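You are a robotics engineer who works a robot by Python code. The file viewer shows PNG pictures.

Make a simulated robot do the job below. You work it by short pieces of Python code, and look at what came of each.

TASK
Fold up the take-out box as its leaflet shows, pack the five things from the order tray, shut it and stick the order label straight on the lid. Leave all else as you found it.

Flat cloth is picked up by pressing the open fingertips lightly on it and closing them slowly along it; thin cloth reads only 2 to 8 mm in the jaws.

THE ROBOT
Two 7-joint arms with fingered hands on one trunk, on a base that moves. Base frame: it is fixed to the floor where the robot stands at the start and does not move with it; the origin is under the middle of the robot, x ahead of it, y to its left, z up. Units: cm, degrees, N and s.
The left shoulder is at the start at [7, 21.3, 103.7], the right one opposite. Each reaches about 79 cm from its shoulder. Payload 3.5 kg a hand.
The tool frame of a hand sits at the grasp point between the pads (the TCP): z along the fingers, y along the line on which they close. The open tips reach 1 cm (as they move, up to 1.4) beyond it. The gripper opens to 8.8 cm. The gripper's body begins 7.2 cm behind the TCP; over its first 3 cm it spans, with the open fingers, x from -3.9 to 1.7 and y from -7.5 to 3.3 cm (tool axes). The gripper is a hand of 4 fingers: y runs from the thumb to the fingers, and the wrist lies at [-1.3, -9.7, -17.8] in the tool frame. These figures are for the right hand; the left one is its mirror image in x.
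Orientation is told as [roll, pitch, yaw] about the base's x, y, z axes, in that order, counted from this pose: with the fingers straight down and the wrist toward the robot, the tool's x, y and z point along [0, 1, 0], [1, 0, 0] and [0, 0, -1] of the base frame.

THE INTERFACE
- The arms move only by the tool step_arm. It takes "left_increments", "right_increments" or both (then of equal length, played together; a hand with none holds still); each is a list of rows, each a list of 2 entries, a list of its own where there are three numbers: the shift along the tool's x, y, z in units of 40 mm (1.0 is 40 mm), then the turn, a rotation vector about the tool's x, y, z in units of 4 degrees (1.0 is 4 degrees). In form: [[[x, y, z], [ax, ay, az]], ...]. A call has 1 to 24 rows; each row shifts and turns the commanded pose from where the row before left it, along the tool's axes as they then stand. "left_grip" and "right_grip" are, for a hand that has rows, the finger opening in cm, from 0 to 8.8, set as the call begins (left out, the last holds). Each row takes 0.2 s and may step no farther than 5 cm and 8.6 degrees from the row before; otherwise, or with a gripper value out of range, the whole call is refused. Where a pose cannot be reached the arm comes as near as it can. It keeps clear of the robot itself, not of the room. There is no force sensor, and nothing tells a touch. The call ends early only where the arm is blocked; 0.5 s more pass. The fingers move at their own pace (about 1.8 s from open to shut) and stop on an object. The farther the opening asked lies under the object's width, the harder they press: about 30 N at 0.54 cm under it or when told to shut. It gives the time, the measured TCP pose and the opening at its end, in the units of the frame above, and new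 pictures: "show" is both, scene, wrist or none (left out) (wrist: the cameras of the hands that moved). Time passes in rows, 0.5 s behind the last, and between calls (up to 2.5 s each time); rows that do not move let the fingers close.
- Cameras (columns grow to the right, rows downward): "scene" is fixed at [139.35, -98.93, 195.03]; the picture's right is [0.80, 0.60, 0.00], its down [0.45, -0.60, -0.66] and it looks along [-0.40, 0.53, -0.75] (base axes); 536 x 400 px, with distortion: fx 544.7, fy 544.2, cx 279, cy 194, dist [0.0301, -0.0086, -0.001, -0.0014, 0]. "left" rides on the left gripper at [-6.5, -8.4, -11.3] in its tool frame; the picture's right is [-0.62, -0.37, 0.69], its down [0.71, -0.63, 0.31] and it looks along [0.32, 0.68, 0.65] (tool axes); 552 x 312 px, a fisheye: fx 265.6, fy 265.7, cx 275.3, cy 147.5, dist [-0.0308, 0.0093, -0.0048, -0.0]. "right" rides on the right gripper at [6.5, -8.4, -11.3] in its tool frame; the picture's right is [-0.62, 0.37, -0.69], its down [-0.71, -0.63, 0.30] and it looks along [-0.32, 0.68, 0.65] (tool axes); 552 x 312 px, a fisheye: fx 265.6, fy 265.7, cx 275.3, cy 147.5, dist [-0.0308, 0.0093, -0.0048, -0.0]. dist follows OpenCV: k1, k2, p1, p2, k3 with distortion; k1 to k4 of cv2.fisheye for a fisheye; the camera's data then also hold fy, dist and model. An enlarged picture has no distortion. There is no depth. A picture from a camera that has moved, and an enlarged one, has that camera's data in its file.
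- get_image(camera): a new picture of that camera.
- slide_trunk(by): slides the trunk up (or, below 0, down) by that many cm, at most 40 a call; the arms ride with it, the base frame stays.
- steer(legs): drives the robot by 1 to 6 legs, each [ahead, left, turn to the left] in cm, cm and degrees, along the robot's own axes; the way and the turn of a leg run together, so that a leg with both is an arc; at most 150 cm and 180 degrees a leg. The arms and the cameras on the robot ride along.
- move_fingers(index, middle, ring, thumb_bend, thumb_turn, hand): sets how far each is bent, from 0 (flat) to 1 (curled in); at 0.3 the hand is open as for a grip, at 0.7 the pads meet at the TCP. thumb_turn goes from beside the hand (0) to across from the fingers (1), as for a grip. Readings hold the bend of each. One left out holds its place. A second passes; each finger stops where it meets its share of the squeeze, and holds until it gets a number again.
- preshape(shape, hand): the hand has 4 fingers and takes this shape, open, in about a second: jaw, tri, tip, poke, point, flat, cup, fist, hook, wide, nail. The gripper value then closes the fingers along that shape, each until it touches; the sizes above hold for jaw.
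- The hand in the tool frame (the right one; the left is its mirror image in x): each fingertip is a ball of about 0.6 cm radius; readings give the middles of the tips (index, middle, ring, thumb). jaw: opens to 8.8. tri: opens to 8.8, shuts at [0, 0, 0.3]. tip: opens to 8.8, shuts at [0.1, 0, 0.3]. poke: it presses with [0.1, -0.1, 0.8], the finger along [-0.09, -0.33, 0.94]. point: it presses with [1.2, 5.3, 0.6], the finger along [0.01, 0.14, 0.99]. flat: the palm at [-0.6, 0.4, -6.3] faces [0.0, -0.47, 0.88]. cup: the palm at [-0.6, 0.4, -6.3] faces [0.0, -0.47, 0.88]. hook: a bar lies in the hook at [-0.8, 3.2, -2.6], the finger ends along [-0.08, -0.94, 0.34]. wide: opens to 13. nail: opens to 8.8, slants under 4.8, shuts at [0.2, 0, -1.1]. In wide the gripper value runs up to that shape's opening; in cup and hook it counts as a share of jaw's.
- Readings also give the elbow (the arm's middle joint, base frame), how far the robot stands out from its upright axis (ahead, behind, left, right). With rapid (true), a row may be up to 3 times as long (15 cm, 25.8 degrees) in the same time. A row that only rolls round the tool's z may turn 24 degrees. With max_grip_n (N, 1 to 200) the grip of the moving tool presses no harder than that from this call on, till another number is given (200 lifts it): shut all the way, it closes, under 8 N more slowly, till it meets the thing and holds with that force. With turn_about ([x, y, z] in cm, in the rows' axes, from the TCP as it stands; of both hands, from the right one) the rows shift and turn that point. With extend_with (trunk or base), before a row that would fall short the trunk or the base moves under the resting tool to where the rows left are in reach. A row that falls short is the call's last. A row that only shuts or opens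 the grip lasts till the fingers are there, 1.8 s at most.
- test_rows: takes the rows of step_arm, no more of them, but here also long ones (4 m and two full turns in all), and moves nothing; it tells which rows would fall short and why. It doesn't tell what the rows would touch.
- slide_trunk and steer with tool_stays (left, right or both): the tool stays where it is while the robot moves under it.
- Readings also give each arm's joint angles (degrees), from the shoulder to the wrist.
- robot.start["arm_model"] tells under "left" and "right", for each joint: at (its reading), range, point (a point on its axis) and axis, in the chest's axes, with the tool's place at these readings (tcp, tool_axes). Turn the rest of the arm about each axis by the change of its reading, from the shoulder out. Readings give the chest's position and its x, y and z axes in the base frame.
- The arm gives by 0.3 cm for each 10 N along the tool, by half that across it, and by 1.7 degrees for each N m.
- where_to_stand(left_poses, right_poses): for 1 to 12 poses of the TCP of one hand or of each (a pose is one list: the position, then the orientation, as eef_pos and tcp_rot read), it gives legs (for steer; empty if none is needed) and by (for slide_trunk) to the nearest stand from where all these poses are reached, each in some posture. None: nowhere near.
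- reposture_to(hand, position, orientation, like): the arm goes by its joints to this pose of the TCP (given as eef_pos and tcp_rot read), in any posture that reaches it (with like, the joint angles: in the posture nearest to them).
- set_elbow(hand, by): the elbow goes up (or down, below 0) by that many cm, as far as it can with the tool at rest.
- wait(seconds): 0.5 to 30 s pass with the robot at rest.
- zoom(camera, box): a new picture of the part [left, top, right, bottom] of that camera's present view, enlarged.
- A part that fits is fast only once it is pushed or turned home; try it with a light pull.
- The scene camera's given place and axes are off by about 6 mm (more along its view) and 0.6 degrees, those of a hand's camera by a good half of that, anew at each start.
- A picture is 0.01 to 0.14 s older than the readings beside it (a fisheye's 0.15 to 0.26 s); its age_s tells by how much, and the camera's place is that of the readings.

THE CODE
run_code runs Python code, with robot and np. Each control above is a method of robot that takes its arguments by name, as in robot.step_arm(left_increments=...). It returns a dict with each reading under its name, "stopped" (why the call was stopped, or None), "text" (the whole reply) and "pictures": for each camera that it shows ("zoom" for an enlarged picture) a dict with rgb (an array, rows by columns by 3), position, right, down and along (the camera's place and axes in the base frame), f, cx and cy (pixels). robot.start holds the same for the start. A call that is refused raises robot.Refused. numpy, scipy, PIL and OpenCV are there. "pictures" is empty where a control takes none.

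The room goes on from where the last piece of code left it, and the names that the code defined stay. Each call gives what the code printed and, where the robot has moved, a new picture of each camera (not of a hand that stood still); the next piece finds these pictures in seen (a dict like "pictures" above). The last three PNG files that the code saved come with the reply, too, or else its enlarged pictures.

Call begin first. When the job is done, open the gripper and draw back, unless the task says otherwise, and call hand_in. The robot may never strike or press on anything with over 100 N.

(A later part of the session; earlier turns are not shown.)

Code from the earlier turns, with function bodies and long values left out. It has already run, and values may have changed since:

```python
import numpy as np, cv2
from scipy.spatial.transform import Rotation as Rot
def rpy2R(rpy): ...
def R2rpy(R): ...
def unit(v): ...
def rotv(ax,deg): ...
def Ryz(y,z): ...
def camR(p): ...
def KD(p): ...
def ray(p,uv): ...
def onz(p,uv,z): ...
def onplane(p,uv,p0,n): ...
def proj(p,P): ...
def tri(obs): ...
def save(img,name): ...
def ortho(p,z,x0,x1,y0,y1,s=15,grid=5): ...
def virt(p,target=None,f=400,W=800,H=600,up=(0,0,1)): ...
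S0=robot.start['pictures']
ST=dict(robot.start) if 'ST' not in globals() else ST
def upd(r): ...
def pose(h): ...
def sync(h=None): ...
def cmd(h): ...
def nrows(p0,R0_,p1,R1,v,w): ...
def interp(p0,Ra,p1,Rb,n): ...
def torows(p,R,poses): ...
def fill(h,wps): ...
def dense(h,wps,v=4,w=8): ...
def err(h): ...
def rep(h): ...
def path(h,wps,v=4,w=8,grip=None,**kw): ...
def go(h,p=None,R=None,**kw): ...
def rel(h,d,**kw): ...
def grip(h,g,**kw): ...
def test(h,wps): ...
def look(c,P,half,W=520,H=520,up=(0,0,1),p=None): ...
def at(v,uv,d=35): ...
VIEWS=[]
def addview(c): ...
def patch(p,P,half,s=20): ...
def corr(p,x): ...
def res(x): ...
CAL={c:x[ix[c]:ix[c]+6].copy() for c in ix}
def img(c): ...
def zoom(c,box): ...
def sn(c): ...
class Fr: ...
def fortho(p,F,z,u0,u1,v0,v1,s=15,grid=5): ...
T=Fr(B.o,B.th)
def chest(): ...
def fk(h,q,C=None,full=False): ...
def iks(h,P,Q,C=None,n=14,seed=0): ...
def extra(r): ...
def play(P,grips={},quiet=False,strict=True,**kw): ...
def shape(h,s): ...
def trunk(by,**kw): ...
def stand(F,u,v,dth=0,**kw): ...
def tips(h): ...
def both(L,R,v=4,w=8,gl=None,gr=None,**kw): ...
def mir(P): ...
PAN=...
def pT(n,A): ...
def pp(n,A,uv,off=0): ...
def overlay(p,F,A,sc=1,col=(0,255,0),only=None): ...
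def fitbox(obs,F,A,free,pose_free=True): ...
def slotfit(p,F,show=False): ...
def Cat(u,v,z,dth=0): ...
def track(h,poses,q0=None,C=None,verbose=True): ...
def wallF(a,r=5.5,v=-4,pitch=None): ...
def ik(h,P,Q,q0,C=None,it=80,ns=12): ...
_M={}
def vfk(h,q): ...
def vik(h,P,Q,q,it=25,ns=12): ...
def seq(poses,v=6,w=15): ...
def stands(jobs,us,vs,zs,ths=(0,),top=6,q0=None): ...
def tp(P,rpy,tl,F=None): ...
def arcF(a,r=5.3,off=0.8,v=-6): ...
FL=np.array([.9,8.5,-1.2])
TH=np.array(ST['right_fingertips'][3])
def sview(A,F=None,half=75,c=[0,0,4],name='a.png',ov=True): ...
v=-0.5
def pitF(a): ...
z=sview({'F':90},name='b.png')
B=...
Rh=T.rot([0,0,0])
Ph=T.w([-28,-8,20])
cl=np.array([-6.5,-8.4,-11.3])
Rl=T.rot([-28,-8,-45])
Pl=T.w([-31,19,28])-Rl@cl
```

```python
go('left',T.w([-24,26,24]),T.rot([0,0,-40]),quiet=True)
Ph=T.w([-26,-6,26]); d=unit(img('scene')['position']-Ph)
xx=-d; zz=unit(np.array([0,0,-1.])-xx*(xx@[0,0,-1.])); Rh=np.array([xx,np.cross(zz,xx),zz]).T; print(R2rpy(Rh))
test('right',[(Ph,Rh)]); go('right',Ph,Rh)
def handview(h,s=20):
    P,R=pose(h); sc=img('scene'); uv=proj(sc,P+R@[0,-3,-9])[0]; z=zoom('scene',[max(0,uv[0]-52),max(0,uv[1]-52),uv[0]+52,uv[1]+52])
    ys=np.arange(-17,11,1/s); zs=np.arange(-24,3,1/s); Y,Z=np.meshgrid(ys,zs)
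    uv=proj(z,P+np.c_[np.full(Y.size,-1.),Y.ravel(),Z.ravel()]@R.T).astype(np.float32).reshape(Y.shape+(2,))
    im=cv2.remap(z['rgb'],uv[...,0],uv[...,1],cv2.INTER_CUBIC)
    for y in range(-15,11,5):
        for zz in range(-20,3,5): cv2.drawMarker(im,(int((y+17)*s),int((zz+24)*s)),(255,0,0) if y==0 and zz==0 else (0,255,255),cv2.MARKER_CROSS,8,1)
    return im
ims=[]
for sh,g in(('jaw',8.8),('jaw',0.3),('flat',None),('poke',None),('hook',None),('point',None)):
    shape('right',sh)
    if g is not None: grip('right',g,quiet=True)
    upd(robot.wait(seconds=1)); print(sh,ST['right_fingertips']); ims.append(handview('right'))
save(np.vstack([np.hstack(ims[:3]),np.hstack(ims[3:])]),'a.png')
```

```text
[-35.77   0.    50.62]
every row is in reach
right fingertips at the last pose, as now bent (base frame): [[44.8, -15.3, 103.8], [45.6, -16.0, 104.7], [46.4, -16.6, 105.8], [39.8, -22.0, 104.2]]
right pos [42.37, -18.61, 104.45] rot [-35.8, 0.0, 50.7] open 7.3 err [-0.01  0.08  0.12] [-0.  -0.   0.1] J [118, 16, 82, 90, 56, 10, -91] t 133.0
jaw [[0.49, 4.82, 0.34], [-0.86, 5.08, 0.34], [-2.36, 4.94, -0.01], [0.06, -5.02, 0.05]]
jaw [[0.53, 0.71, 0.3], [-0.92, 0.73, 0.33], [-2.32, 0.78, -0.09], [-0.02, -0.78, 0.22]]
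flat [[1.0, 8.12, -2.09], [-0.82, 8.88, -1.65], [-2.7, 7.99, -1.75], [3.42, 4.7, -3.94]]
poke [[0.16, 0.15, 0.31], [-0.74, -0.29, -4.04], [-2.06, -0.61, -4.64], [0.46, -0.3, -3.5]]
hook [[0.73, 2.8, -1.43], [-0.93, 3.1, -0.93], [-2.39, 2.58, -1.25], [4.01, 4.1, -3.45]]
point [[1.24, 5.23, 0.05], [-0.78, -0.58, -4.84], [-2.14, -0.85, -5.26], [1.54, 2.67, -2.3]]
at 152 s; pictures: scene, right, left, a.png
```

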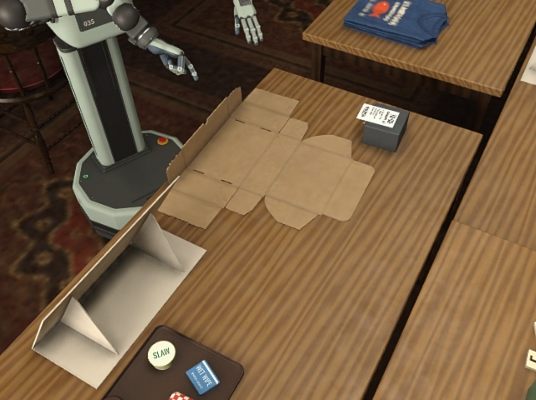

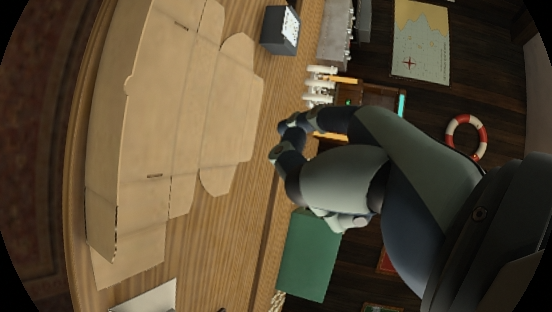

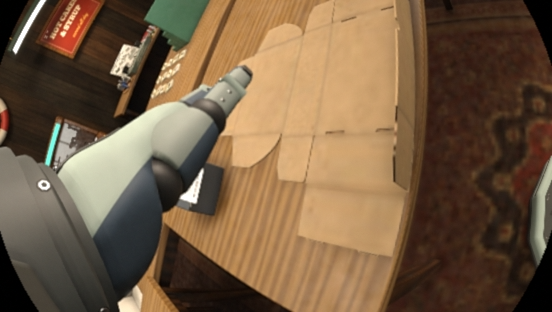

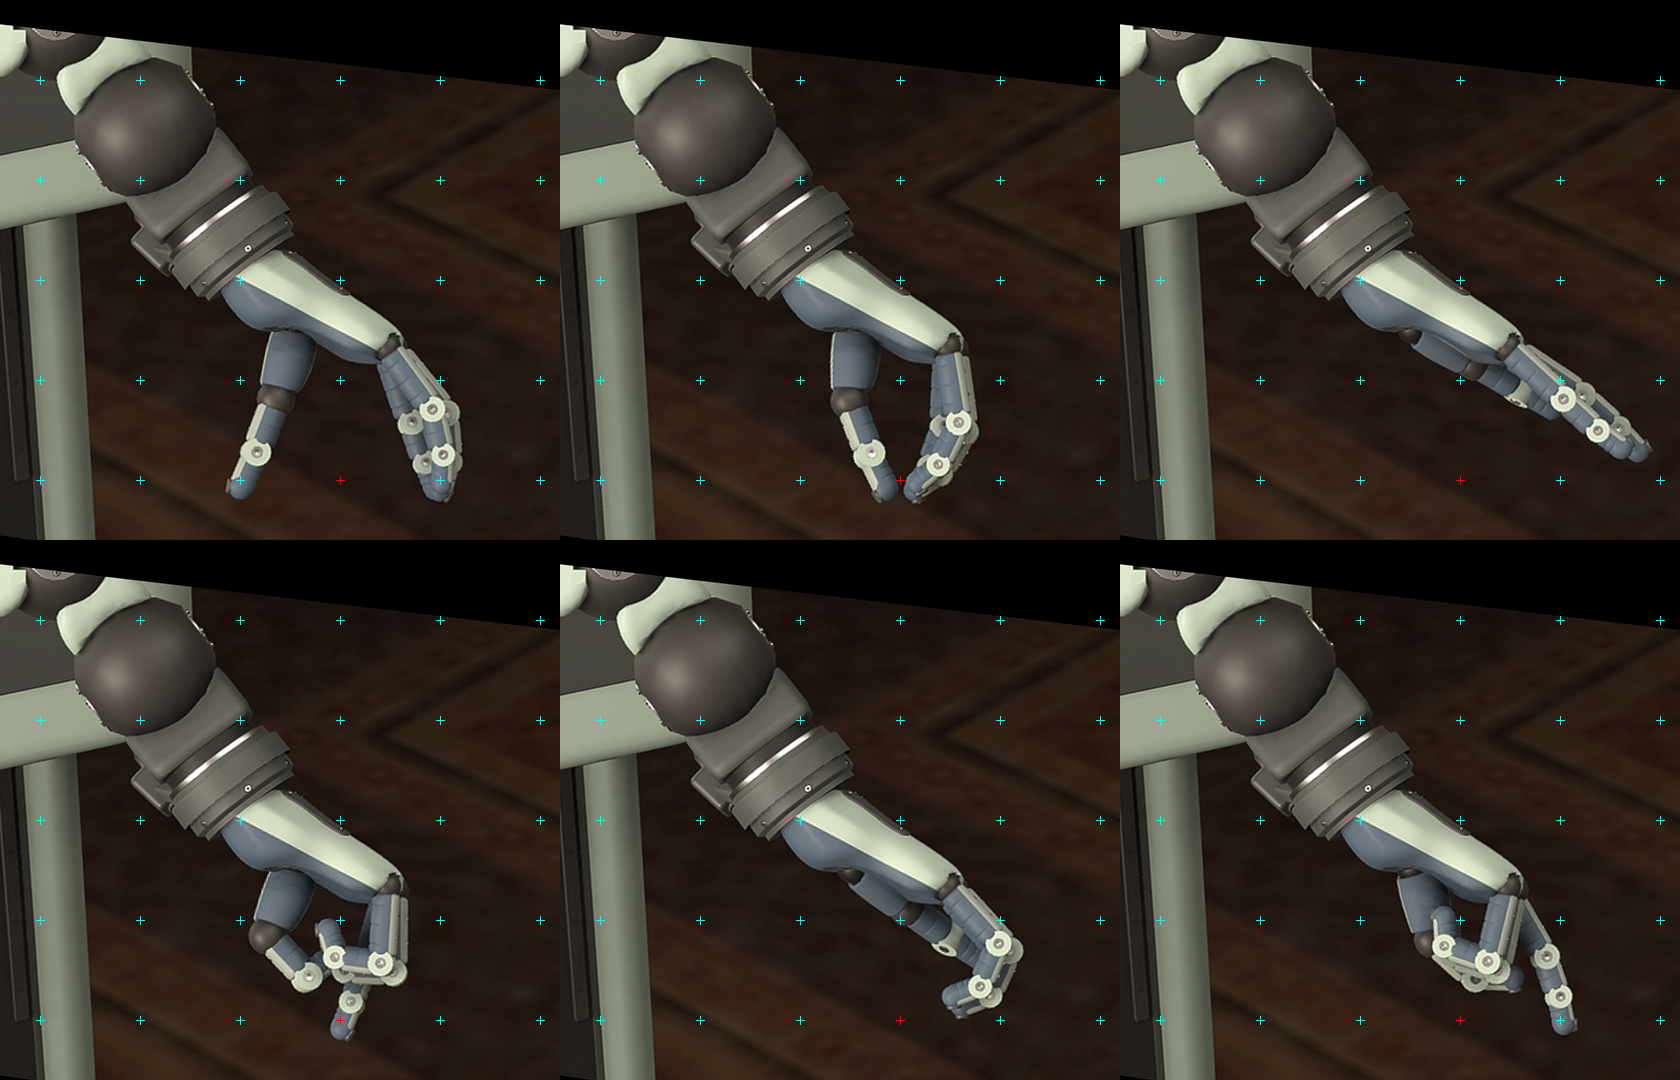

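```python
src6=r'''
def chain(name,pts,step=0.7):
    out=[]
    for a,b in zip(pts[:-1],pts[1:]):
        a=np.array(a,float);b=np.array(b,float); n=max(1,int(np.linalg.norm(a[:3]-b[:3])/step))
        out+=[(name,a+(b-a)*i/n) for i in range(n+1)]
    return out
def handspheres(h,sh,g=8.8):
    S=chain('wrist',[(-1.3,-9.7,-17.8,3.7),(-1.3,-7,-14.2,3.3)],1.5)
    ax=unit([0,.605,.796]); e2=np.cross(ax,[1,0,0])
    for t in np.arange(0,6.28,.52):
        for c in([-1.3,-5.3,-11.9],[-1.3,-6.3,-13.2]): S.append(('flange',np.r_[np.array(c)+2.4*(np.cos(t)*np.array([1,0,0])+np.sin(t)*e2),1.1]))
    for x in(-2.2,0.2): S+=chain('palm',[(x,-3.8,-9.6,1.9),(x,-0.5,-8.5,1.5),(x*1.1,2,-7,1.1)],1.2)
    S+=chain('cam',[(2,-7.2,-13,.7),(6.2,-8.6,-12.6,.7)],1)+[('cam',np.array([6.8,-9.0,-11.9,2.0]))]
    f=(g+1.2)/2; k=(f-.6)/4.4
    for i,(x0,x) in enumerate(((.9,.5),(-.9,-.9),(-2.7,-2.3))):
        kn=(x0,2.4,-6.6,.85)
        if sh=='flat': P=[kn,((1,-.85,-2.7)[i],(7.9,8.7,8)[i],(-1.7,-1.4,-1.75)[i],.62)]
        elif sh=='hook': P=[kn,(x,5.3,-3.8,.8),(x,4.5,-1.5,.7),(x,2.9,-1.1,.6)]
        elif sh in('poke','point','tip','fist') and (i>0 or sh=='fist'): P=[kn,(x,2.4,-2.6,.8),(x,0,-2.8,.7),(x,-.6,-4.5,.6)]
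        elif sh=='poke': P=[kn,(.3,1.4,-3,.8),(.2,.6,-1,.7),(.16,.15,.3,.6)]
        elif sh=='point': P=[kn,(1.1,4.4,-3.2,.8),(1.2,5,-1.2,.7),(1.24,5.23,.05,.6)]
        else: P=[kn,(x,3+2*k,-2.8-.6*k,.8),(x,1.9+3.3*k,-.8-.4*k,.7),(x,f,.3 if i<2 else 0,.6)]
        c=chain('fing',P); c[-1]=('tip',c[-1][1]); c[-2]=('tip',c[-2][1]); S+=c
    if sh in('flat','hook'): P=[(1.5,-2.3,-7.5,1.2),(3.2,.6,-5.7,.95),(3.8,2.8,-4.2,.75),(3.9,4.4,-3.8,.62)]
    elif sh in('poke','fist'): P=[(.3,-2.3,-7.3,1.2),(.3,-3.9,-4.2,.95),(.4,-1.6,-2.2,.75),(.46,-.3,-3.5,.62)]
    elif sh=='point': P=[(.5,-2.3,-7.3,1.2),(1.3,-1.6,-4,.95),(1.5,.8,-2.2,.75),(1.54,2.67,-2.3,.62)]
    else: P=[(0,-2.3,-7.3,1.2),(0,-2.6-.6*k,-3.95,1.0),(0,-1.5-2.7*k,-1.4,.75),(0,-f,.2,.62)]
    c=chain('thumb',P); c[-1]=('ttip',c[-1][1]); c[-2]=('ttip',c[-2][1]); S+=c
    X=np.array([s[1] for s in S])
    if h=='left': X[:,0]*=-1
    return np.array([s[0] for s in S]),X
def polydist(X,P):
    n=unit(np.cross(P[1]-P[0],P[2]-P[1])); d=(X-P[0])@n; Y=X-d[:,None]*n; ins=np.ones(len(X),bool); best=np.full(len(X),1e9)
    for a,b in zip(P,np.roll(P,-1,0)):
        e=b-a; ins&=np.cross(e,Y-a)@n>=-1e-9; t=np.clip((X-a)@e/(e@e),0,1); best=np.minimum(best,np.linalg.norm(X-a-t[:,None]*e,axis=1))
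    return np.where(ins,np.abs(d),best)
OBST={}
def spheres(h,P,R,sh,g=8.8,q=None,C=None):
    nm,X=handspheres(h,sh,g); W=P+X[:,:3]@R.T; r=X[:,3]
    if q is not None:
        pts=fk(h,q,C,True)[2]; c=chain('fore',[np.r_[pts[5],3.7],np.r_[pts[4],3.9],np.r_[pts[3],5.2]],2)+chain('upper',[np.r_[pts[3],5.5],np.r_[pts[1],6]],3)
        nm=np.r_[nm,[a for a,b in c]]; Y=np.array([b for a,b in c]); W=np.vstack([W,Y[:,:3]]); r=np.r_[r,Y[:,3]]
    return nm,W,r
def clear(S,F,A,thr=1.0,skip=()):
    nm,W,r=S; out={}
    def add(n,d):
        for k in set(nm[d<thr]): out[k+'-'+n]=round(float(d[nm==k].min()),1)
    L=F.l(W)
    for n in PAN:
        if n not in skip: add(n,polydist(L,pp(n,A,PAN[n][3],-.1))-r-.1)
    Lt=T.l(W); add('table',np.linalg.norm(np.c_[np.maximum(-24.5-Lt[:,0],0),np.maximum(Lt[:,1]-44,0),np.maximum(Lt[:,2]+.22,0)],axis=1)-r+(0.3))
    for n,o in OBST.items():
        if len(o)==2: lo,hi=map(np.array,o); add(n,np.linalg.norm(np.maximum(np.maximum(lo-Lt,Lt-hi),0),axis=1)-r-1)
        else: add(n,polydist(Lt,np.array(o,float))-r-1)
    return out
def hh(S1,S2):
    D=np.linalg.norm(S1[1][:,None]-S2[1][None],axis=2)-S1[2][:,None]-S2[2][None]; i,j=np.unravel_index(D.argmin(),D.shape); return round(float(D.min()),1),str(S1[0][i]),str(S2[0][j])
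'''
open('h6.py','w').write(src6); exec(src6)
shape('right','flat'); go('right',T.w([-30,-8,20]),T.rot([0,0,0]),quiet=True)
go('left',T.w([-24,32,18]),T.rot([0,-10,15]),quiet=True)
a=look('left',T.w([22,27,6]),40,W=600,H=600); b=look('scene',T.w([22,27,6]),36,W=600,H=600); save(np.hstack([a['rgb'],b['rgb']]),'a.png')
pS=img('scene')
for uv in[(206,250),(96,388),(32,348)]: print(T.l(onz(pS,uv,78.3)))
print(T.l(tri([(corr(S0['scene'],CAL['scene']),(179,177)),(corr(VIEWS[0]['p'],CAL['scene']) if 0 else corr(S0['right'],CAL['right']),(362,-5))])[0]))
```

```text
[ -0.41 -34.97  -0.03]
[ -0.78 -76.85  -0.03]
[-19.86 -76.59  -0.03]
[ -3.99 -35.46  26.48]
at 156 s; pictures: scene, right, left, a.png
```

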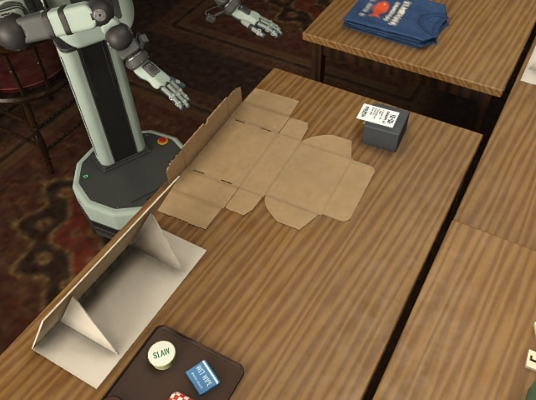

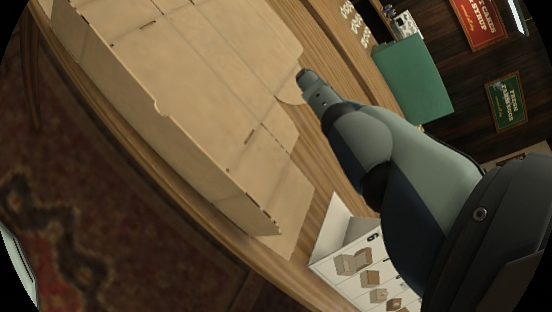

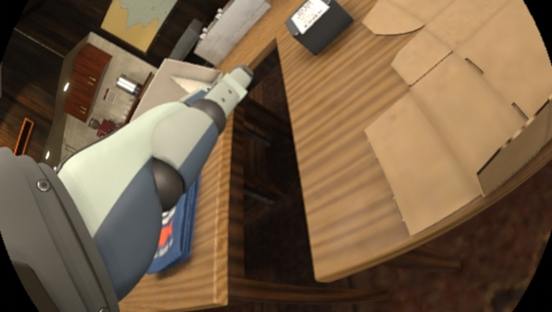

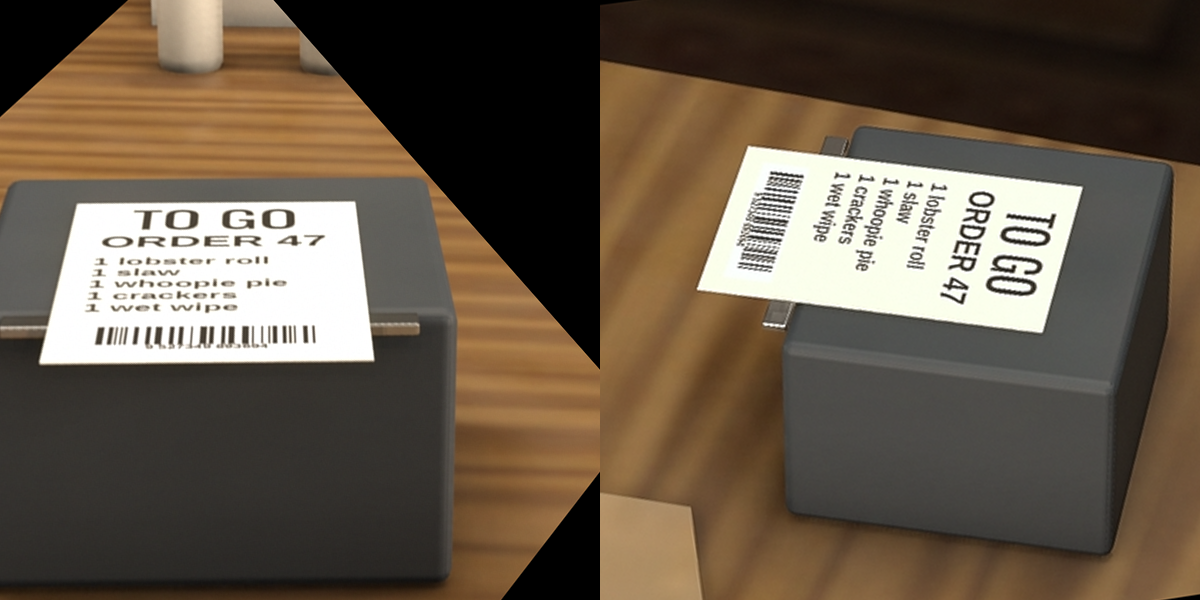

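```python
LAB=[]
for ua,ub in(((39,364),(748,146)),((374,361),(696,290)),((356,201),(1044,333)),((76,203),(1083,186))):
    X,e=tri([(a,ua),(b,(ub[0]-600,ub[1]))]); LAB.append(X); print(T.l(X),e)
OBST['disp']=([15,22,0],[31,35,10.5]); OBST['leaf']=[(-20,-35.3,0),(-4,-35.3,26.5),(-4,-77,26.5),(-20,-77,0)]; OBST['leafbase']=([-20,-77,0],[0,-35,0.3]); OBST['strut']=([-18,-72,0],[-1,-42,12])
B1=Fr(T.w([-19,1,0]),T.th)
def invpose(F,a):
    """frame of the base when the back wall lies flat and the base is raised by a"""
    G=Fr(F.o,F.th); R=rotv([0,1,0],a); G.R=F.R@R; G.o=F.w(np.array([9,0,0])-R@[9,0,0]); return G
def arcK(a,r,off,v): c,s=np.cos(np.radians(a)),np.sin(np.radians(a)); return [9-r*c-off*s,v,r*s-off*c]
FL=np.array([.85,8.6,-1.3]); FR=FL*[-1,1,1]
def pit1(a): return np.interp(a,[0,40,90],[-33,-20,0])
psR=[tp([-13,0,-1.8],[0,-33,0],FR,B1)]+[tp(arcK(a,15.7,.85,0),[0,pit1(a),0],FR,B1) for a in range(0,91,15)]
psL=[tp([12.8,2,0],[0,0,-125],FL,B1)]
G=stands({'right':psR,'left':psL},range(-80,-50,4),range(0,36,5),range(102,127,6),ths=(-15,-30,-45,-60),top=6)
```

```text
[15.16 32.43  6.89] [0.04, 0.04]
[15.74 24.8   6.9 ] [0.1, 0.1]
[27.21 25.78  6.87] [0.08, 0.08]
[26.56 33.44  6.87] [0.05, 0.05]
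[-52.0, 35.0, 126.0, -60.0] margin 28 | r 28 [42, 27, 43, 67, -54, -6, -113]->[93, 5, 64, 92, 30, 14, -67] elb [-66, -2, 26] | l 38 [83, 35, 7, 66, -36, -22, -88]->[83, 35, 7, 66, -36, -22, -88] elb [-4, 28, 42]
[-52.0, 35.0, 120.0, -60.0] margin 28 | r 28 [53, 35, 40, 88, -50, 0, -120]->[102, 5, 65, 96, 34, 10, -60] elb [-67, -5, 24] | l 46 [98, 37, 0, 79, -34, -21, -90]->[98, 37, 0, 79, -34, -21, -90] elb [-3, 28, 42]
[-56.0, 35.0, 120.0, -45.0] margin 23 | r 23 [45, 43, 46, 92, -57, 4, -123]->[104, 18, 62, 102, 35, 14, -54] elb [-66, -8, 24] | l 28 [85, 21, 16, 49, -29, -40, -83]->[85, 21, 16, 49, -29, -40, -83] elb [-10, 33, 36]
[-56.0, 35.0, 114.0, -60.0] margin 23 | r 23 [65, 33, 37, 101, -47, 9, -120]->[109, 0, 69, 88, 37, 0, -56] elb [-69, -8, 22] | l 46 [108, 39, -4, 78, -34, -30, -87]->[108, 39, -4, 78, -34, -30, -87] elb [-7, 30, 40]
[-52.0, 35.0, 126.0, -45.0] margin 22 | r 22 [32, 39, 51, 73, -62, -4, -117]->[95, 24, 60, 107, 30, 23, -62] elb [-64, -5, 26] | l 27 [77, 18, 17, 48, -29, -34, -85]->[77, 18, 17, 48, -29, -34, -85] elb [-7, 32, 39]
[-56.0, 35.0, 120.0, -60.0] margin 22 | r 22 [54, 28, 40, 85, -50, 4, -116]->[100, -1, 67, 85, 35, 6, -62] elb [-68, -5, 24] | l 39 [93, 39, 3, 68, -36, -29, -86]->[93, 39, 3, 68, -36, -29, -86] elb [-7, 29, 40]
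at 156 s; pictures: none, as the robot has not moved
```

```python
OBST['disp']=([15,22,0],[31,35,7.2])
shape('right','jaw'); grip('right',4,quiet=True)
def bp(P,rpy,F=None): F=F or B; return (F.w(P),F.rot(rpy))
path('right',[bp([-9.3,-2.5,13],[0,0,0]),bp([-9.3,-2.5,3.8],[0,0,0])],v=3)
grip('right',0,max_grip_n=12)
B1=Fr(T.w([-19.5,1,0]),T.th)
path('right',[bp([-9.4,-2.5,3.8],[0,0,0],B1)],v=1,w=1)
grip('right',4,quiet=True); rel('right',[0,0,10],quiet=True)
z=sview({'F':88},F=B1)
```

```text
right pos [45.39, -15.5, 82.0] rot [0.1, 0.1, 11.6] open 3.98 err [ 0.06 -0.06 -0.13] [ 0.1  0.1 -0.3] J [91, 3, 78, 64, 48, 14, -58] t 161.8
right pos [45.39, -15.53, 81.99] rot [0.1, 0.1, 11.5] open 0.18 err [ 0.06 -0.09 -0.14] [ 0.1  0.1 -0.4] J [91, 3, 78, 64, 48, 14, -58] t 163.9
right pos [38.87, -14.74, 82.3] rot [-0.1, -0.2, 8.8] open 0.01 err [ 0.04 -0.06  0.17] [-0.1 -0.2  0. ] J [92, 10, 79, 87, 55, 26, -44] t 165.9
at 169 s; pictures: scene, right, a.png
```

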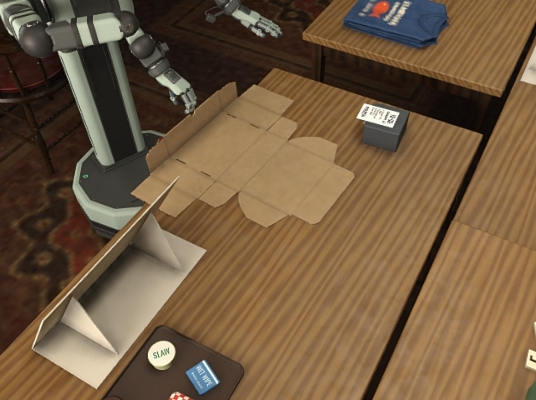

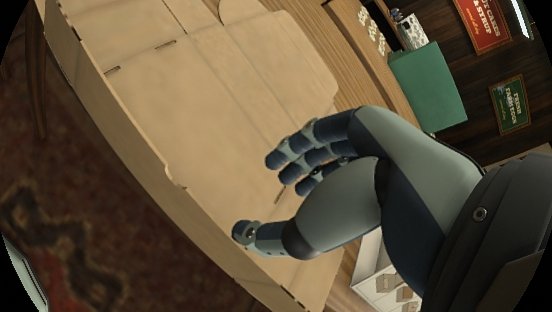

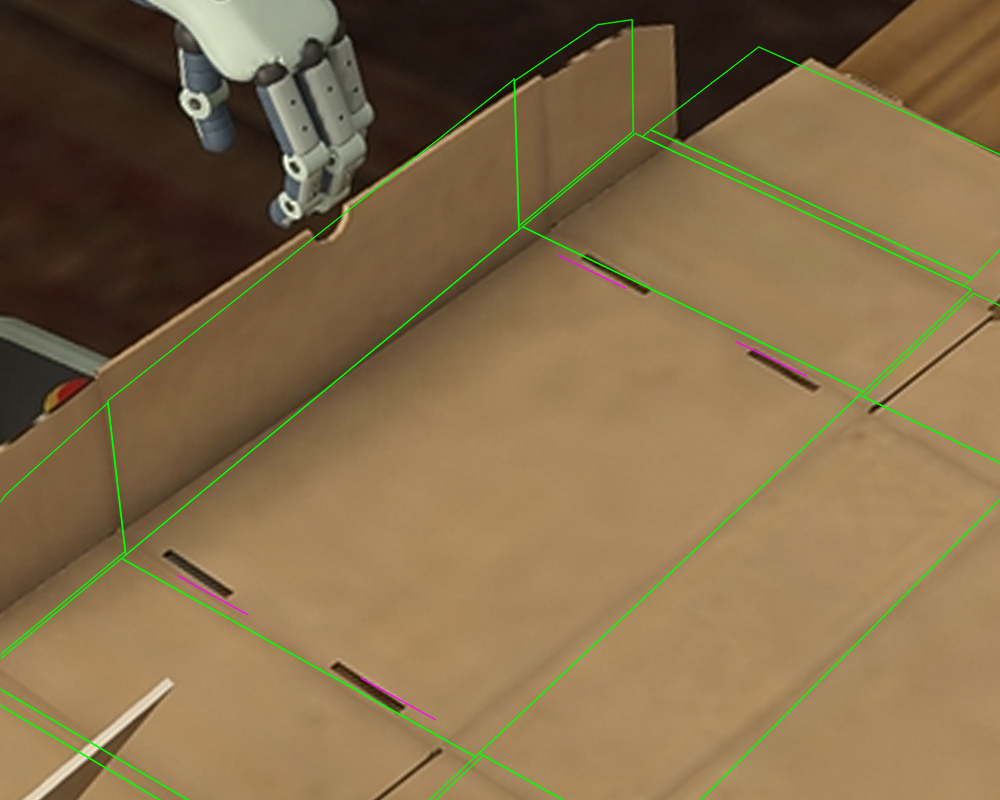

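```python
B,A=fitbox([(z,(540,76),'F',(-17.15,13.05)),(z,(99,371),'F',(-17.15,-13.05)),(z,(198,574),'base',(-4.73,-12.68)),(z,(369,687),'base',(4.73,-12.68)),(z,(616,275),'base',(-4.73,12.68)),(z,(783,370),'base',(4.73,12.68))],B1,{'F':88},['F'])
print('table edge in box frame',B.l(T.w([-24.5,1,0])))
def pit1(a): return np.interp(a,[0,40,90],[-35,-20,0])
aa=list(range(0,91,15))
psR=[tp([-13,0,-1.8],[0,-35,0],FR)]+[tp(arcK(a,16,.85,0),[0,pit1(a),0],FR) for a in aa]
for yl,pl in((-115,0),(-125,0),(-115,10)):
    print(yl,pl)
    psL=[tp([13,2,0.4],[0,pl,yl],FL)]
    for a in(75,90): print(clear(spheres('left',*psL[0],'flat'),invpose(B,a),dict(A,K=a),thr=2.5))
    G=stands({'right':psR,'left':psL},range(-80,-50,4),range(0,36,5),range(108,127,6),ths=(-15,-30,-45),top=4)
```

```text
Fr([47.55, -10.65, 78.33],3.96) T: [-19.67   1.15] -4.81 {'F': 86.7} res [0.1 0.3 0.1 0.  0.2 0.1]
table edge in box frame [-4.8  -0.56  0.  ]
-115 0
{'thumb-base': 2.3, 'ttip-base': 1.6, 'tip-base': 2.1, 'ttip-K': 2.3, 'fing-K': 0.8, 'tip-K': -0.1, 'fing-L': 1.8, 'tip-L': 1.7, 'fing-table': 1.3, 'tip-table': 0.4}
{'thumb-base': 1.5, 'ttip-base': 0.9, 'fing-base': 2.4, 'tip-base': 2.0, 'ttip-K': 2.3, 'fing-K': 0.8, 'tip-K': -0.1, 'fing-L': 1.8, 'tip-L': 1.7, 'wrist-Fl': 1.0, 'fing-table': 1.3, 'tip-table': 0.4}
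[-60.0, 35.0, 120.0, -45.0] margin 20 | r 20 [43, 35, 47, 88, -62, 13, -123]->[101, 13, 67, 94, 40, 15, -51] elb [-68, -6, 21] | l 22 [80, 22, 22, 39, -26, -45, -81]->[80, 22, 22, 39, -26, -45, -81] elb [-14, 33, 34]
[-64.0, 35.0, 114.0, -45.0] margin 19 | r 26 [54, 36, 46, 101, -58, 21, -126]->[108, 6, 67, 84, 43, 4, -49] elb [-71, -9, 19] | l 19 [84, 24, 27, 33, -21, -56, -83]->[84, 24, 27, 33, -21, -56, -83] elb [-17, 34, 30]
[-64.0, 35.0, 108.0, -45.0] margin 19 | r 19 [61, 42, 46, 116, -56, 26, -131]->[117, 6, 67, 84, 44, -4, -45] elb [-72, -11, 16] | l 26 [97, 26, 18, 45, -27, -54, -76]->[97, 26, 18, 45, -27, -54, -76] elb [-16, 35, 30]
[-60.0, 35.0, 114.0, -45.0] margin 18 | r 18 [49, 43, 47, 106, -60, 16, -131]->[111, 13, 67, 96, 43, 8, -45] elb [-69, -9, 19] | l 31 [94, 24, 15, 54, -27, -42, -79]->[94, 24, 15, 54, -27, -42, -79] elb [-13, 34, 35]
-125 0
{'tip-base': 2.4, 'ttip-K': 2.3, 'fing-K': 0.8, 'tip-K': -0.1, 'fing-L': 1.8, 'tip-L': 1.7, 'fing-table': 1.3, 'tip-table': 0.4}
{'ttip-base': 1.9, 'tip-base': 2.3, 'ttip-K': 2.3, 'fing-K': 0.8, 'tip-K': -0.1, 'fing-L': 1.8, 'tip-L': 1.7, 'fing-table': 1.3, 'tip-table': 0.4}
[-60.0, 35.0, 114.0, -45.0] margin 18 | r 18 [49, 43, 47, 106, -60, 16, -131]->[111, 13, 67, 96, 43, 8, -45] elb [-69, -9, 19] | l 20 [85, 22, 26, 35, -23, -60, -88]->[85, 22, 26, 35, -23, -60, -88] elb [-14, 33, 31]
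[-56.0, 35.0, 120.0, -45.0] margin 16 | r 16 [38, 41, 49, 91, -64, 7, -127]->[102, 19, 66, 104, 40, 19, -49] elb [-68, -6, 22] | l 23 [81, 20, 21, 40, -27, -49, -86]->[81, 20, 21, 40, -27, -49, -86] elb [-10, 32, 35]
[-52.0, 35.0, 126.0, -45.0] margin 16 | r 16 [27, 36, 52, 71, -68, 0, -119]->[92, 25, 65, 109, 36, 28, -57] elb [-65, -3, 24] | l 22 [73, 16, 21, 39, -27, -42, -88]->[73, 16, 21, 39, -27, -42, -88] elb [-8, 32, 37]
[-64.0, 30.0, 114.0, -45.0] margin 15 | r 16 [49, 31, 46, 104, -65, 26, -134]->[108, 2, 72, 87, 47, 8, -43] elb [-70, -12, 16] | l 15 [81, 27, 33, 27, -14, -69, -100]->[81, 27, 33, 27, -14, -69, -100] elb [-17, 30, 29]
-115 10
{'thumb-base': 2.3, 'ttip-base': 1.5, 'tip-base': 2.1, 'fing-K': 0.9, 'tip-K': -0.1, 'fing-L': 2.1, 'tip-L': 1.8, 'fing-table': 1.5, 'tip-table': 0.4}
{'thumb-base': 1.2, 'ttip-base': 0.6, 'fing-base': 2.3, 'tip-base': 2.0, 'wrist-F': -0.7, 'flange-F': 1.6, 'fing-K': 0.9, 'tip-K': -0.1, 'fing-L': 2.1, 'tip-L': 1.8, 'wrist-Fl': -1.0, 'cam-Fl': 2.3, 'flange-Fl': 1.8, 'cam-Sl': 1.6, 'cam-Gl': 2.3, 'fing-table': 1.5, 'tip-table': 0.4}
[-64.0, 35.0, 114.0, -45.0] margin 23 | r 26 [54, 36, 46, 101, -58, 21, -126]->[108, 6, 67, 84, 43, 4, -49] elb [-71, -9, 19] | l 23 [93, 19, 14, 41, -20, -52, -77]->[93, 19, 14, 41, -20, -52, -77] elb [-18, 32, 34]
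[-60.0, 35.0, 120.0, -45.0] margin 20 | r 20 [43, 35, 47, 88, -62, 13, -123]->[101, 13, 67, 94, 40, 15, -51] elb [-68, -6, 21] | l 28 [89, 17, 13, 48, -19, -41, -79]->[89, 17, 13, 48, -19, -41, -79] elb [-14, 31, 39]
[-64.0, 35.0, 108.0, -45.0] margin 19 | r 19 [61, 42, 46, 116, -56, 26, -131]->[117, 6, 67, 84, 44, -4, -45] elb [-72, -11, 16] | l 29 [104, 20, 11, 50, -19, -53, -76]->[104, 20, 11, 50, -19, -53, -76] elb [-18, 32, 34]
[-68.0, 30.0, 114.0, -45.0] margin 18 | r 18 [53, 24, 44, 98, -62, 31, -126]->[105, -5, 72, 73, 48, 4, -49] elb [-70, -12, 17] | l 19 [89, 25, 17, 33, -19, -59, -83]->[89, 25, 17, 33, -19, -59, -83] elb [-21, 30, 32]
at 169 s; pictures: none, as the robot has not moved
```

```python
def arcB(a,r,off,v): c,s=np.cos(np.radians(a)),np.sin(np.radians(a)); return [9+r*c+off*s,v,r*s-off*c]
def oriB(a): return [0,np.interp(a,[50,90,137],[-18,0,5]),np.interp(a,[50,90,137],[-120,-120,-100])]
ps2=[tp(arcB(a,6,.85,4),oriB(a),FL) for a in(50,60,75,90,105,120,137)]
for a,p_ in zip((50,60,75,90,105,120,137),ps2): print(a,clear(spheres('left',*p_,'flat'),B,dict(A,K=a),thr=1.5))
hold=bp([0,2,0.5],[0,-10,-10])
for a in(90,110,120): print(a,clear(spheres('right',*hold,'jaw',2),B,dict(A,K=a),thr=1.5))
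psL=[tp([13,2,0.4],[0,0,-120],FL)]
G=stands({'right':psR+[hold],'left':psL+ps2},range(-68,-47,3),range(20,41,5),range(108,127,6),ths=(-35,-45,-55),top=6)
pS=img('scene'); print([T.l(onz(pS,uv,78)).round() for uv in[(305,36),(500,93),(275,68)]])
```

```text
50 {'fing-K': -0.8, 'tip-K': -0.5, 'thumb-K': -0.8, 'ttip-K': 0.1, 'palm-K': 1.4, 'palm-L': -0.3, 'thumb-L': 0.3, 'fing-L': -0.7, 'tip-L': 1.1, 'thumb-Kl': -0.9, 'ttip-Kl': 1.3, 'fing-Dl': -0.0, 'wrist-Dl': 0.1, 'thumb-Dl': -0.3, 'palm-Dl': -0.1, 'flange-Dl': 0.0}
60 {'thumb-K': -1.0, 'ttip-K': 0.3, 'fing-K': -0.8, 'tip-K': -0.4, 'fing-L': -0.6, 'tip-L': 1.1, 'thumb-L': -0.1, 'ttip-L': 1.1, 'palm-L': 0.1, 'thumb-Kl': -0.9, 'ttip-Kl': 1.5, 'fing-Dl': 0.3, 'wrist-Dl': 1.1, 'thumb-Dl': -0.7, 'palm-Dl': 0.3, 'flange-Dl': 0.9}
75 {'thumb-K': -0.5, 'ttip-K': 0.4, 'fing-K': -0.7, 'tip-K': -0.4, 'fing-L': -0.5, 'tip-L': 1.0, 'thumb-L': -0.6, 'ttip-L': 0.5, 'palm-L': 0.9, 'thumb-Kl': -0.0, 'palm-Dl': 1.2, 'thumb-Dl': -0.9, 'ttip-Dl': 1.1, 'fing-Dl': 1.1}
90 {'thumb-K': -0.0, 'ttip-K': 0.2, 'fing-K': -0.7, 'tip-K': -0.5, 'thumb-L': -0.8, 'ttip-L': 0.0, 'fing-L': -0.3, 'tip-L': 0.5, 'thumb-Kl': 0.9, 'thumb-Dl': -0.6, 'ttip-Dl': 0.9}
105 {'thumb-K': 0.5, 'ttip-K': 0.6, 'fing-K': -0.6, 'tip-K': -0.6, 'thumb-L': -0.7, 'ttip-L': -0.0, 'fing-L': -0.3, 'tip-L': 0.2, 'thumb-Kl': 1.4, 'thumb-Dl': -0.3, 'ttip-Dl': 1.2}
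120 {'thumb-K': 1.2, 'ttip-K': 1.2, 'fing-K': -0.3, 'tip-K': -0.7, 'thumb-L': -0.8, 'ttip-L': -0.4, 'fing-L': -0.3, 'tip-L': -0.1, 'thumb-Dl': 0.1, 'ttip-Dl': 1.4}
137 {'fing-K': 0.1, 'tip-K': -0.6, 'thumb-L': -0.1, 'ttip-L': -0.6, 'fing-L': 0.1, 'tip-L': -0.3, 'thumb-Dl': 1.0}
90 {'thumb-base': 0.8, 'ttip-base': -0.6, 'fing-base': 1.1, 'tip-base': -0.1, 'cam-F': 0.4, 'flange-F': 0.3, 'cam-Fl': 1.5, 'thumb-table': 1.3, 'ttip-table': -0.1, 'tip-table': 0.4}
110 {'thumb-base': 0.8, 'ttip-base': -0.6, 'fing-base': 1.1, 'tip-base': -0.1, 'cam-F': 0.4, 'flange-F': 0.3, 'cam-Fl': 1.5, 'thumb-table': 1.3, 'ttip-table': -0.1, 'tip-table': 0.4}
120 {'thumb-base': 0.8, 'ttip-base': -0.6, 'fing-base': 1.1, 'tip-base': -0.1, 'cam-F': 0.4, 'flange-F': 0.3, 'cam-Fl': 1.5, 'thumb-table': 1.3, 'ttip-table': -0.1, 'tip-table': 0.4}
[-53.0, 40.0, 120.0, -55.0] margin 27 | r 27 [47, 39, 46, 85, -55, 0, -118]->[79, 12, 56, 89, 9, 33, -71] elb [-68, -1, 23] | l 32 [91, 26, 12, 62, -29, -29, -81]->[112, 29, 15, 109, -6, 7, -74] elb [-4, 38, 35]
[-59.0, 40.0, 114.0, -55.0] margin 26 | r 27 [61, 36, 41, 97, -51, 12, -117]->[86, 4, 62, 82, 21, 27, -62] elb [-70, -4, 21] | l 26 [94, 30, 13, 52, -31, -43, -77]->[124, 30, 6, 105, -9, -7, -72] elb [-10, 39, 30]
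[-50.0, 40.0, 126.0, -55.0] margin 25 | r 25 [35, 34, 50, 64, -59, -8, -111]->[71, 14, 52, 84, -2, 32, -79] elb [-66, 3, 26] | l 27 [80, 23, 14, 56, -29, -25, -82]->[99, 27, 20, 104, -7, 14, -77] elb [-3, 37, 35]
[-56.0, 40.0, 114.0, -55.0] margin 24 | r 24 [59, 41, 41, 100, -52, 8, -121]->[88, 9, 60, 90, 20, 30, -61] elb [-70, -4, 22] | l 34 [99, 29, 9, 63, -29, -36, -80]->[124, 30, 9, 110, -6, -2, -71] elb [-6, 39, 33]
[-59.0, 35.0, 114.0, -55.0] margin 24 | r 24 [55, 35, 45, 102, -53, 15, -127]->[85, 1, 64, 86, 26, 34, -58] elb [-72, -7, 19] | l 31 [100, 34, 5, 64, -33, -38, -82]->[129, 31, -4, 113, -16, -4, -76] elb [-9, 37, 32]
[-56.0, 40.0, 120.0, -55.0] margin 24 | r 29 [50, 34, 44, 83, -55, 3, -115]->[78, 8, 58, 81, 12, 29, -70] elb [-69, -1, 23] | l 24 [86, 27, 14, 51, -31, -37, -79]->[112, 30, 12, 104, -9, 2, -75] elb [-8, 38, 32]
[array([-24.,  68.,  -0.]), array([51., 68., -0.]), array([-24.,  44.,  -0.])]
at 169 s; pictures: none, as the robot has not moved
```

```python
def reach(h,poses,C,q0=None):
    cp,cR=C; N=len(poses); rg=_M[h][7]
    Pl=np.array([cR.T@(P-cp) for P,Q in poses]); Ql=np.array([cR.T@Q for P,Q in poses])
    q=np.tile(q0 if q0 is not None else [105.,10,10,90,10,20,0],(N,1)).astype(float); p0,R0_,_,_=vfk(h,q); rv=Rot.from_matrix(R0_.transpose(0,2,1)@Ql).as_rotvec()
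    for f in np.linspace(.15,1,7): q,e,pts=vik(h,p0+(Pl-p0)*f,R0_@Rot.from_rotvec(rv*f).as_matrix(),q,it=8,ns=6)
    q,e,pts=vik(h,Pl,Ql,q,it=14,ns=8)
    m=np.minimum(q-rg[:,0],rg[:,1]-q); m[:,3]=np.minimum(m[:,3],(q[:,3]-2)*0.6); m=m.min(1)-10*e
    w=pts[:,5]; m=np.minimum(m,(np.hypot(np.maximum(w[:,0]-12,0),np.maximum(np.abs(w[:,1])-16,0))-6)*3)
    return m,q
def minclear(S,F,A,ign=('tip',)):
    c=clear(S,F,A,thr=3); c={k:v for k,v in c.items() if not any(k.startswith(i) for i in ign)}
    return (min(c.values()),min(c,key=c.get)) if c else (3,'')
def search(h,P,tl,sh,F,A,C,rs,ps_,ys,g=8.8,top=5,ign=('tip','fing-K'),mm=12,pref=None,other=None):
    O=[(r,p,y) for r in rs for p in ps_ for y in ys]; poses=[tp(P,o,tl,F) for o in O]; m,q=reach(h,poses,C); out=[]
    for o,ps,mi,qi in zip(O,poses,m,q):
        if mi<mm: continue
        S=spheres(h,*ps,sh,g,qi,C); c,w=minclear(S,F,A,ign)
        if other is not None:
            d=hh(S,other)
            if d[0]-1<c: c,w=d[0]-1,'other '+d[1]+d[2]
        out.append((min(c,1.6)*10+min(mi,30)*.3+(pref(F.R.T@ps[1]) if pref else 0),o,round(mi),c,w))
    for o in sorted(out,reverse=True)[:top]: print('   ',round(o[0],1),o[1:])
PL=np.array([-1.24,5.23,.05]); PR=PL*[-1,1,1]
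Cs=Cat(-56,36,116,-50)
for a in(52,70,90,115,137):
    n=np.array([-np.sin(np.radians(a)),0,np.cos(np.radians(a))]); print(a)
    search('left',arcB(a,6,.85,4),PL,'point',B,dict(A,K=a),Cs,(-30,-15,0,15,30),range(-75,1,15),range(-165,-74,15),pref=lambda R:10*(R@unit([0,-.3,1]))@n,top=4)
```

```text
52
    6.5 ((-30, -30, -90), 27, 0.0, 'fing-L')
    6.1 ((-30, -45, -90), 17, 0.2, 'flange-table')
    6.0 ((-30, -45, -75), 31, -0.1, 'fing-L')
    4.1 ((-15, -45, -105), 15, 0.2, 'fing-L')
70
    16.6 ((-30, -30, -90), 32, 0.6, 'fing-L')
    15.7 ((-30, -45, -90), 23, 0.7, 'cam-Kl')
    15.4 ((-30, -30, -105), 15, 0.9, 'fing-L')
    15.2 ((-30, -15, -105), 23, 0.7, 'fing-L')
90
    25.0 ((-30, -30, -105), 23, 1.3, 'fing-L')
    24.4 ((-30, -15, -105), 30, 1.1, 'fing-L')
    23.8 ((-15, -45, -105), 27, 1.2, 'ttip-K')
    22.9 ((-30, 0, -105), 33, 1.0, 'fing-L')
115
    33.0 ((-30, -30, -105), 29, 1.7, 'thumb-K')
    32.7 ((-30, -15, -105), 36, 1.6, 'fing-L')
    32.0 ((-30, 0, -105), 39, 1.6, 'fing-L')
    31.8 ((-30, 0, -90), 49, 1.5, 'fing-L')
137
    34.4 ((-30, -15, -105), 39, 2.0, 'thumb-K')
    34.3 ((-30, 0, -90), 51, 1.9, 'fing-L')
    34.1 ((-15, -30, -120), 31, 1.6, 'thumb-K')
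    33.7 ((-30, 0, -105), 42, 2.0, 'fing-L')
at 169 s; pictures: none, as the robot has not moved
```

```python
rel('right',[0,0,4],quiet=True); shape('right','flat')
trunk(6); stand(T,-58,35,-50)
psL=[tp([13,3,12],[0,0,-120],FL),tp([13,2,2],[0,0,-120],FL)]
test('left',psL)
psR=[tp([-15,0,8],[0,-30,0],FR),tp([-13,0,-1.8],[0,-35,0],FR)]+[tp(arcK(a,16,.85,0),[0,pit1(a),0],FR) for a in aa]
test('right',psR); print(B.l(pose('right')[0]),B.l(pose('left')[0]))
```

```text
[] None [-14.0, -4.52, 115.86]
[] None [4.56, 17.67, -41.8] [-57.84  35.7 ]
every row is in reach
left fingertips at the last pose, as now bent (base frame): [[58.9, -6.5, 81.2], [60.3, -8.1, 80.8], [62.3, -8.3, 81.1], [58.2, -2.6, 83.0]]
every row is in reach
right fingertips at the last pose, as now bent (base frame): [[54.9, -8.3, 95.2], [55.9, -10.1, 94.7], [55.3, -12.1, 95.1], [51.4, -6.1, 97.0]]
[ 0.79 -4.07 23.91] [17.25 25.6  23.68]
at 175 s; pictures: scene, right, left
```

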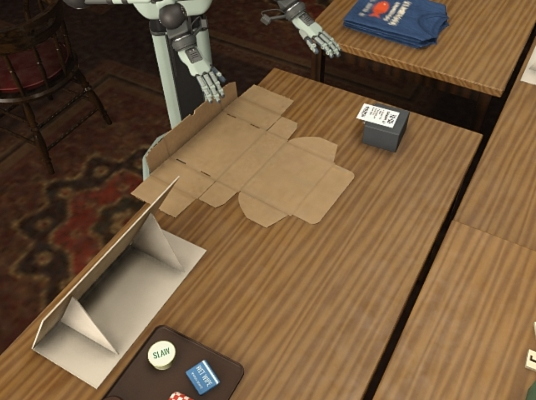

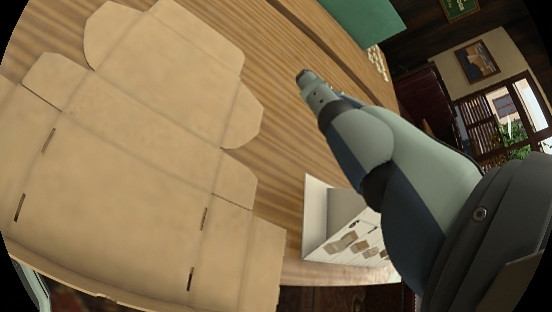

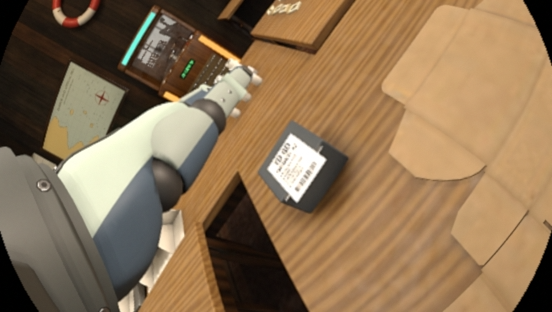

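```python
path('left',psL); path('left',[tp([13,2,-0.9],[0,0,-120],FL)],v=1)
path('right',[tp([-15,0,16],[0,-20,0],FR),tp([-13.5,0,6],[0,-33,0],FR),tp([-13,0,-1.9],[0,-35,0],FR)],v=3)
path('right',[tp([-7,0,-1.9],[0,-35,0],FR)],v=1.5)
print(B.l(tips('left')),B.l(tips('right')))
def chk(h,F=None,A_=None,sh=None,thr=1.5):
    return clear(spheres(h,*pose(h),sh or ST[h+'_shape'],ST[h+'_opening'],ST[h+'_joint angles']),F or B,A_ or A,thr)
for a in(60,80,90): print(a,chk('left',invpose(B,a),dict(A,K=a)))
```

```text
left pos [63.8, 0.24, 79.2] rot [0.2, 0.0, -116.2] open 8.05 err [ 0.41 -0.1   0.17] [-0.1 -0.2 -0.2] J [98, 37, 30, 67, -2, -40, -103] t 179.8
left pos [63.52, 0.17, 76.55] rot [0.4, -0.9, -116.1] open 0.0 err [ 0.13 -0.17  0.42] [-1.   0.  -0.1] J [93, 36, 32, 63, -4, -40, -103] t 180.9
  >> ['right hand out of reach, approached as far as the arm can: row 8 (row 8: joint 4 at its end (1 is at the shoulder); short by 2.1 cm and 2.0 degrees)']
STOPPED None
right pos [29.68, -12.07, 92.7] rot [0.5, -16.3, 0.1] open 0.0 err [ 1.44 -0.93 22.27] [-0.2 18.7 -3.6] J [78, 55, 92, 144, 42, 43, -67] t 183.8
Traceback (most recent call last):
  File "code47", line 3, in <module>
    path('right',[tp([-15,0,16],[0,-20,0],FR),tp([-13.5,0,6],[0,-33,0],FR),tp([-13,0,-1.9],[0,-35,0],FR)],v=3)
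    ~~~~^^^^^^^^^^^^^^^^^^^^^^^^^^^^^^^^^^^^^^^^^^^^^^^^^^^^^^^^^^^^^^^^^^^^^^^^^^^^^^^^^^^^^^^^^^^^^^^^^^^^^^
  File "code17", line 22, in play
    if strict: raise RuntimeError('stopped')
               ^^^^^^^^^^^^^^^^^^^^^^^^^^^^^
RuntimeError: stopped
at 184 s; pictures: scene, right, left
```

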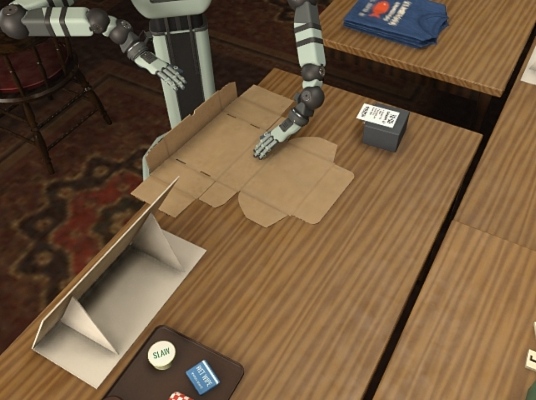

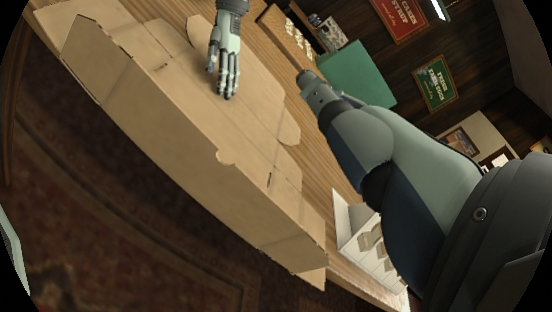

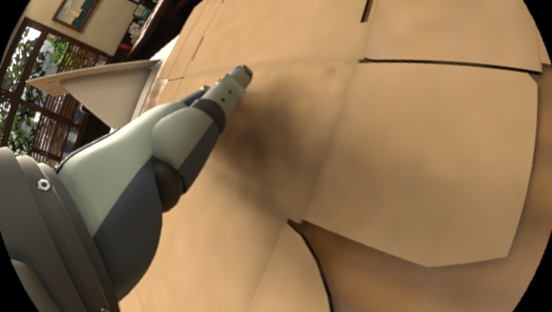

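```python
def ok(h,wps):
    ps=fill(h,wps)
    if len(ps)>24: ps=[ps[int(round(i))] for i in np.linspace(0,len(ps)-1,24)]
    t=robot.test_rows(**{h+'_increments':torows(*cmd(h),ps)})['text']
    if 'every row is in reach' in t: return True
    print(t.split('\n')[0]); return False
def mv(h,wps,**kw):
    if not ok(h,wps): raise RuntimeError('not in reach; nothing moved')
    return path(h,wps,**kw)
print(B.l(tips('right')))
mv('right',[tp([-13.5,0,8],[0,-20,0],FR),tp([-13,0,-1.9],[0,-35,0],FR)],v=3)
mv('right',[tp([-7,0,-1.9],[0,-35,0],FR)],v=1.5)
print(B.l(tips('left')),B.l(tips('right')))
def chk(h,F=None,A_=None,sh=None,thr=1.5):
    return clear(spheres(h,*pose(h),sh or ST[h+'_shape'],ST[h+'_opening'],ST[h+'_joint angles']),F or B,A_ or A,thr)
for a in(60,80,90): print(a,chk('left',invpose(B,a),dict(A,K=a)))
```

```text
[[-10.69   0.31  18.7 ]
 [ -9.91  -1.63  18.37]
 [-10.78  -3.55  18.56]
 [-14.28   2.92  19.52]]
right pos [27.84, -11.09, 69.77] rot [0.2, -34.9, 4.3] open 0.0 err [-0.4   0.05 -0.66] [0.2 0.1 0.5] J [26, 48, 81, 102, -36, 3, -140] t 185.9
right pos [33.95, -10.75, 70.03] rot [0.1, -34.7, 4.2] open 0.0 err [-0.27 -0.03 -0.4 ] [0.1 0.3 0.3] J [30, 40, 85, 96, -30, 7, -137] t 187.2
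[[11.54  2.98  0.64]
 [12.81  1.29  0.27]
 [14.79  1.1   0.56]
 [11.19  7.1   2.35]] [[ -8.12   1.85  -1.93]
 [ -7.16  -0.02  -1.94]
 [ -7.92  -2.01  -1.99]
 [-11.94   4.21  -2.35]]
60 {'fing-K': 0.3, 'tip-K': -0.6, 'fing-L': 1.5, 'tip-L': 1.5, 'fing-table': 0.8, 'tip-table': -0.1}
80 {'fing-K': 0.3, 'tip-K': -0.6, 'fing-L': 1.5, 'tip-L': 1.5, 'fing-table': 0.8, 'tip-table': -0.1}
90 {'ttip-base': 1.3, 'fing-K': 0.3, 'tip-K': -0.6, 'fing-L': 1.5, 'tip-L': 1.5, 'fore-Fl': 0.7, 'fing-table': 0.8, 'tip-table': -0.1}
at 187 s; pictures: scene, right
```

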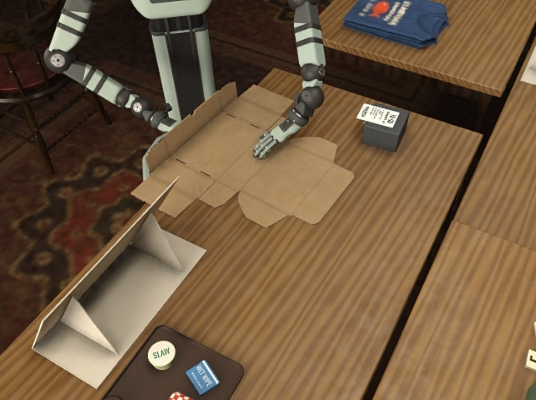

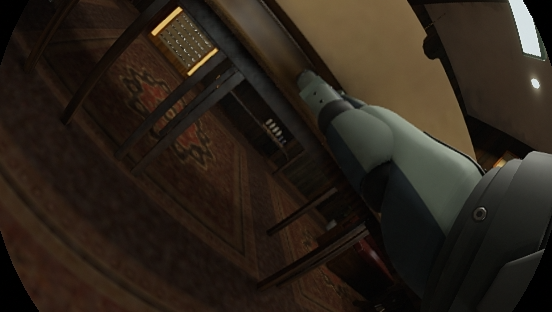

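```python
sync('right')
mv('right',[tp(arcK(a,16,.85,0),[0,pit1(a),0],FR) for a in range(0,46,5)],v=2)
rep('left'); print(B.l(tips('left')))
z=sview(dict(A,K=45),F=invpose(B,45),half=100,c=[8,0,0])
```

```text
right pos [36.72, -10.61, 85.09] rot [0.1, -18.3, 3.7] open 0.0 err [-0.1  -0.07 -0.06] [ 0.1 -0.3 -0.2] J [58, 44, 93, 124, 19, 43, -100] t 189.7
left pos [63.52, -0.17, 76.86] rot [0.7, -2.0, -116.3] open 8.05 err [ 0.13 -0.51  0.73] [-2.1  0.3 -0.2] J [92, 36, 32, 63, -5, -41, -103] t 189.7
[[11.68  2.96  0.87]
 [12.89  1.19  0.59]
 [14.94  1.08  0.79]
 [11.34  7.1   2.54]]
at 190 s; pictures: scene, right, a.png
```

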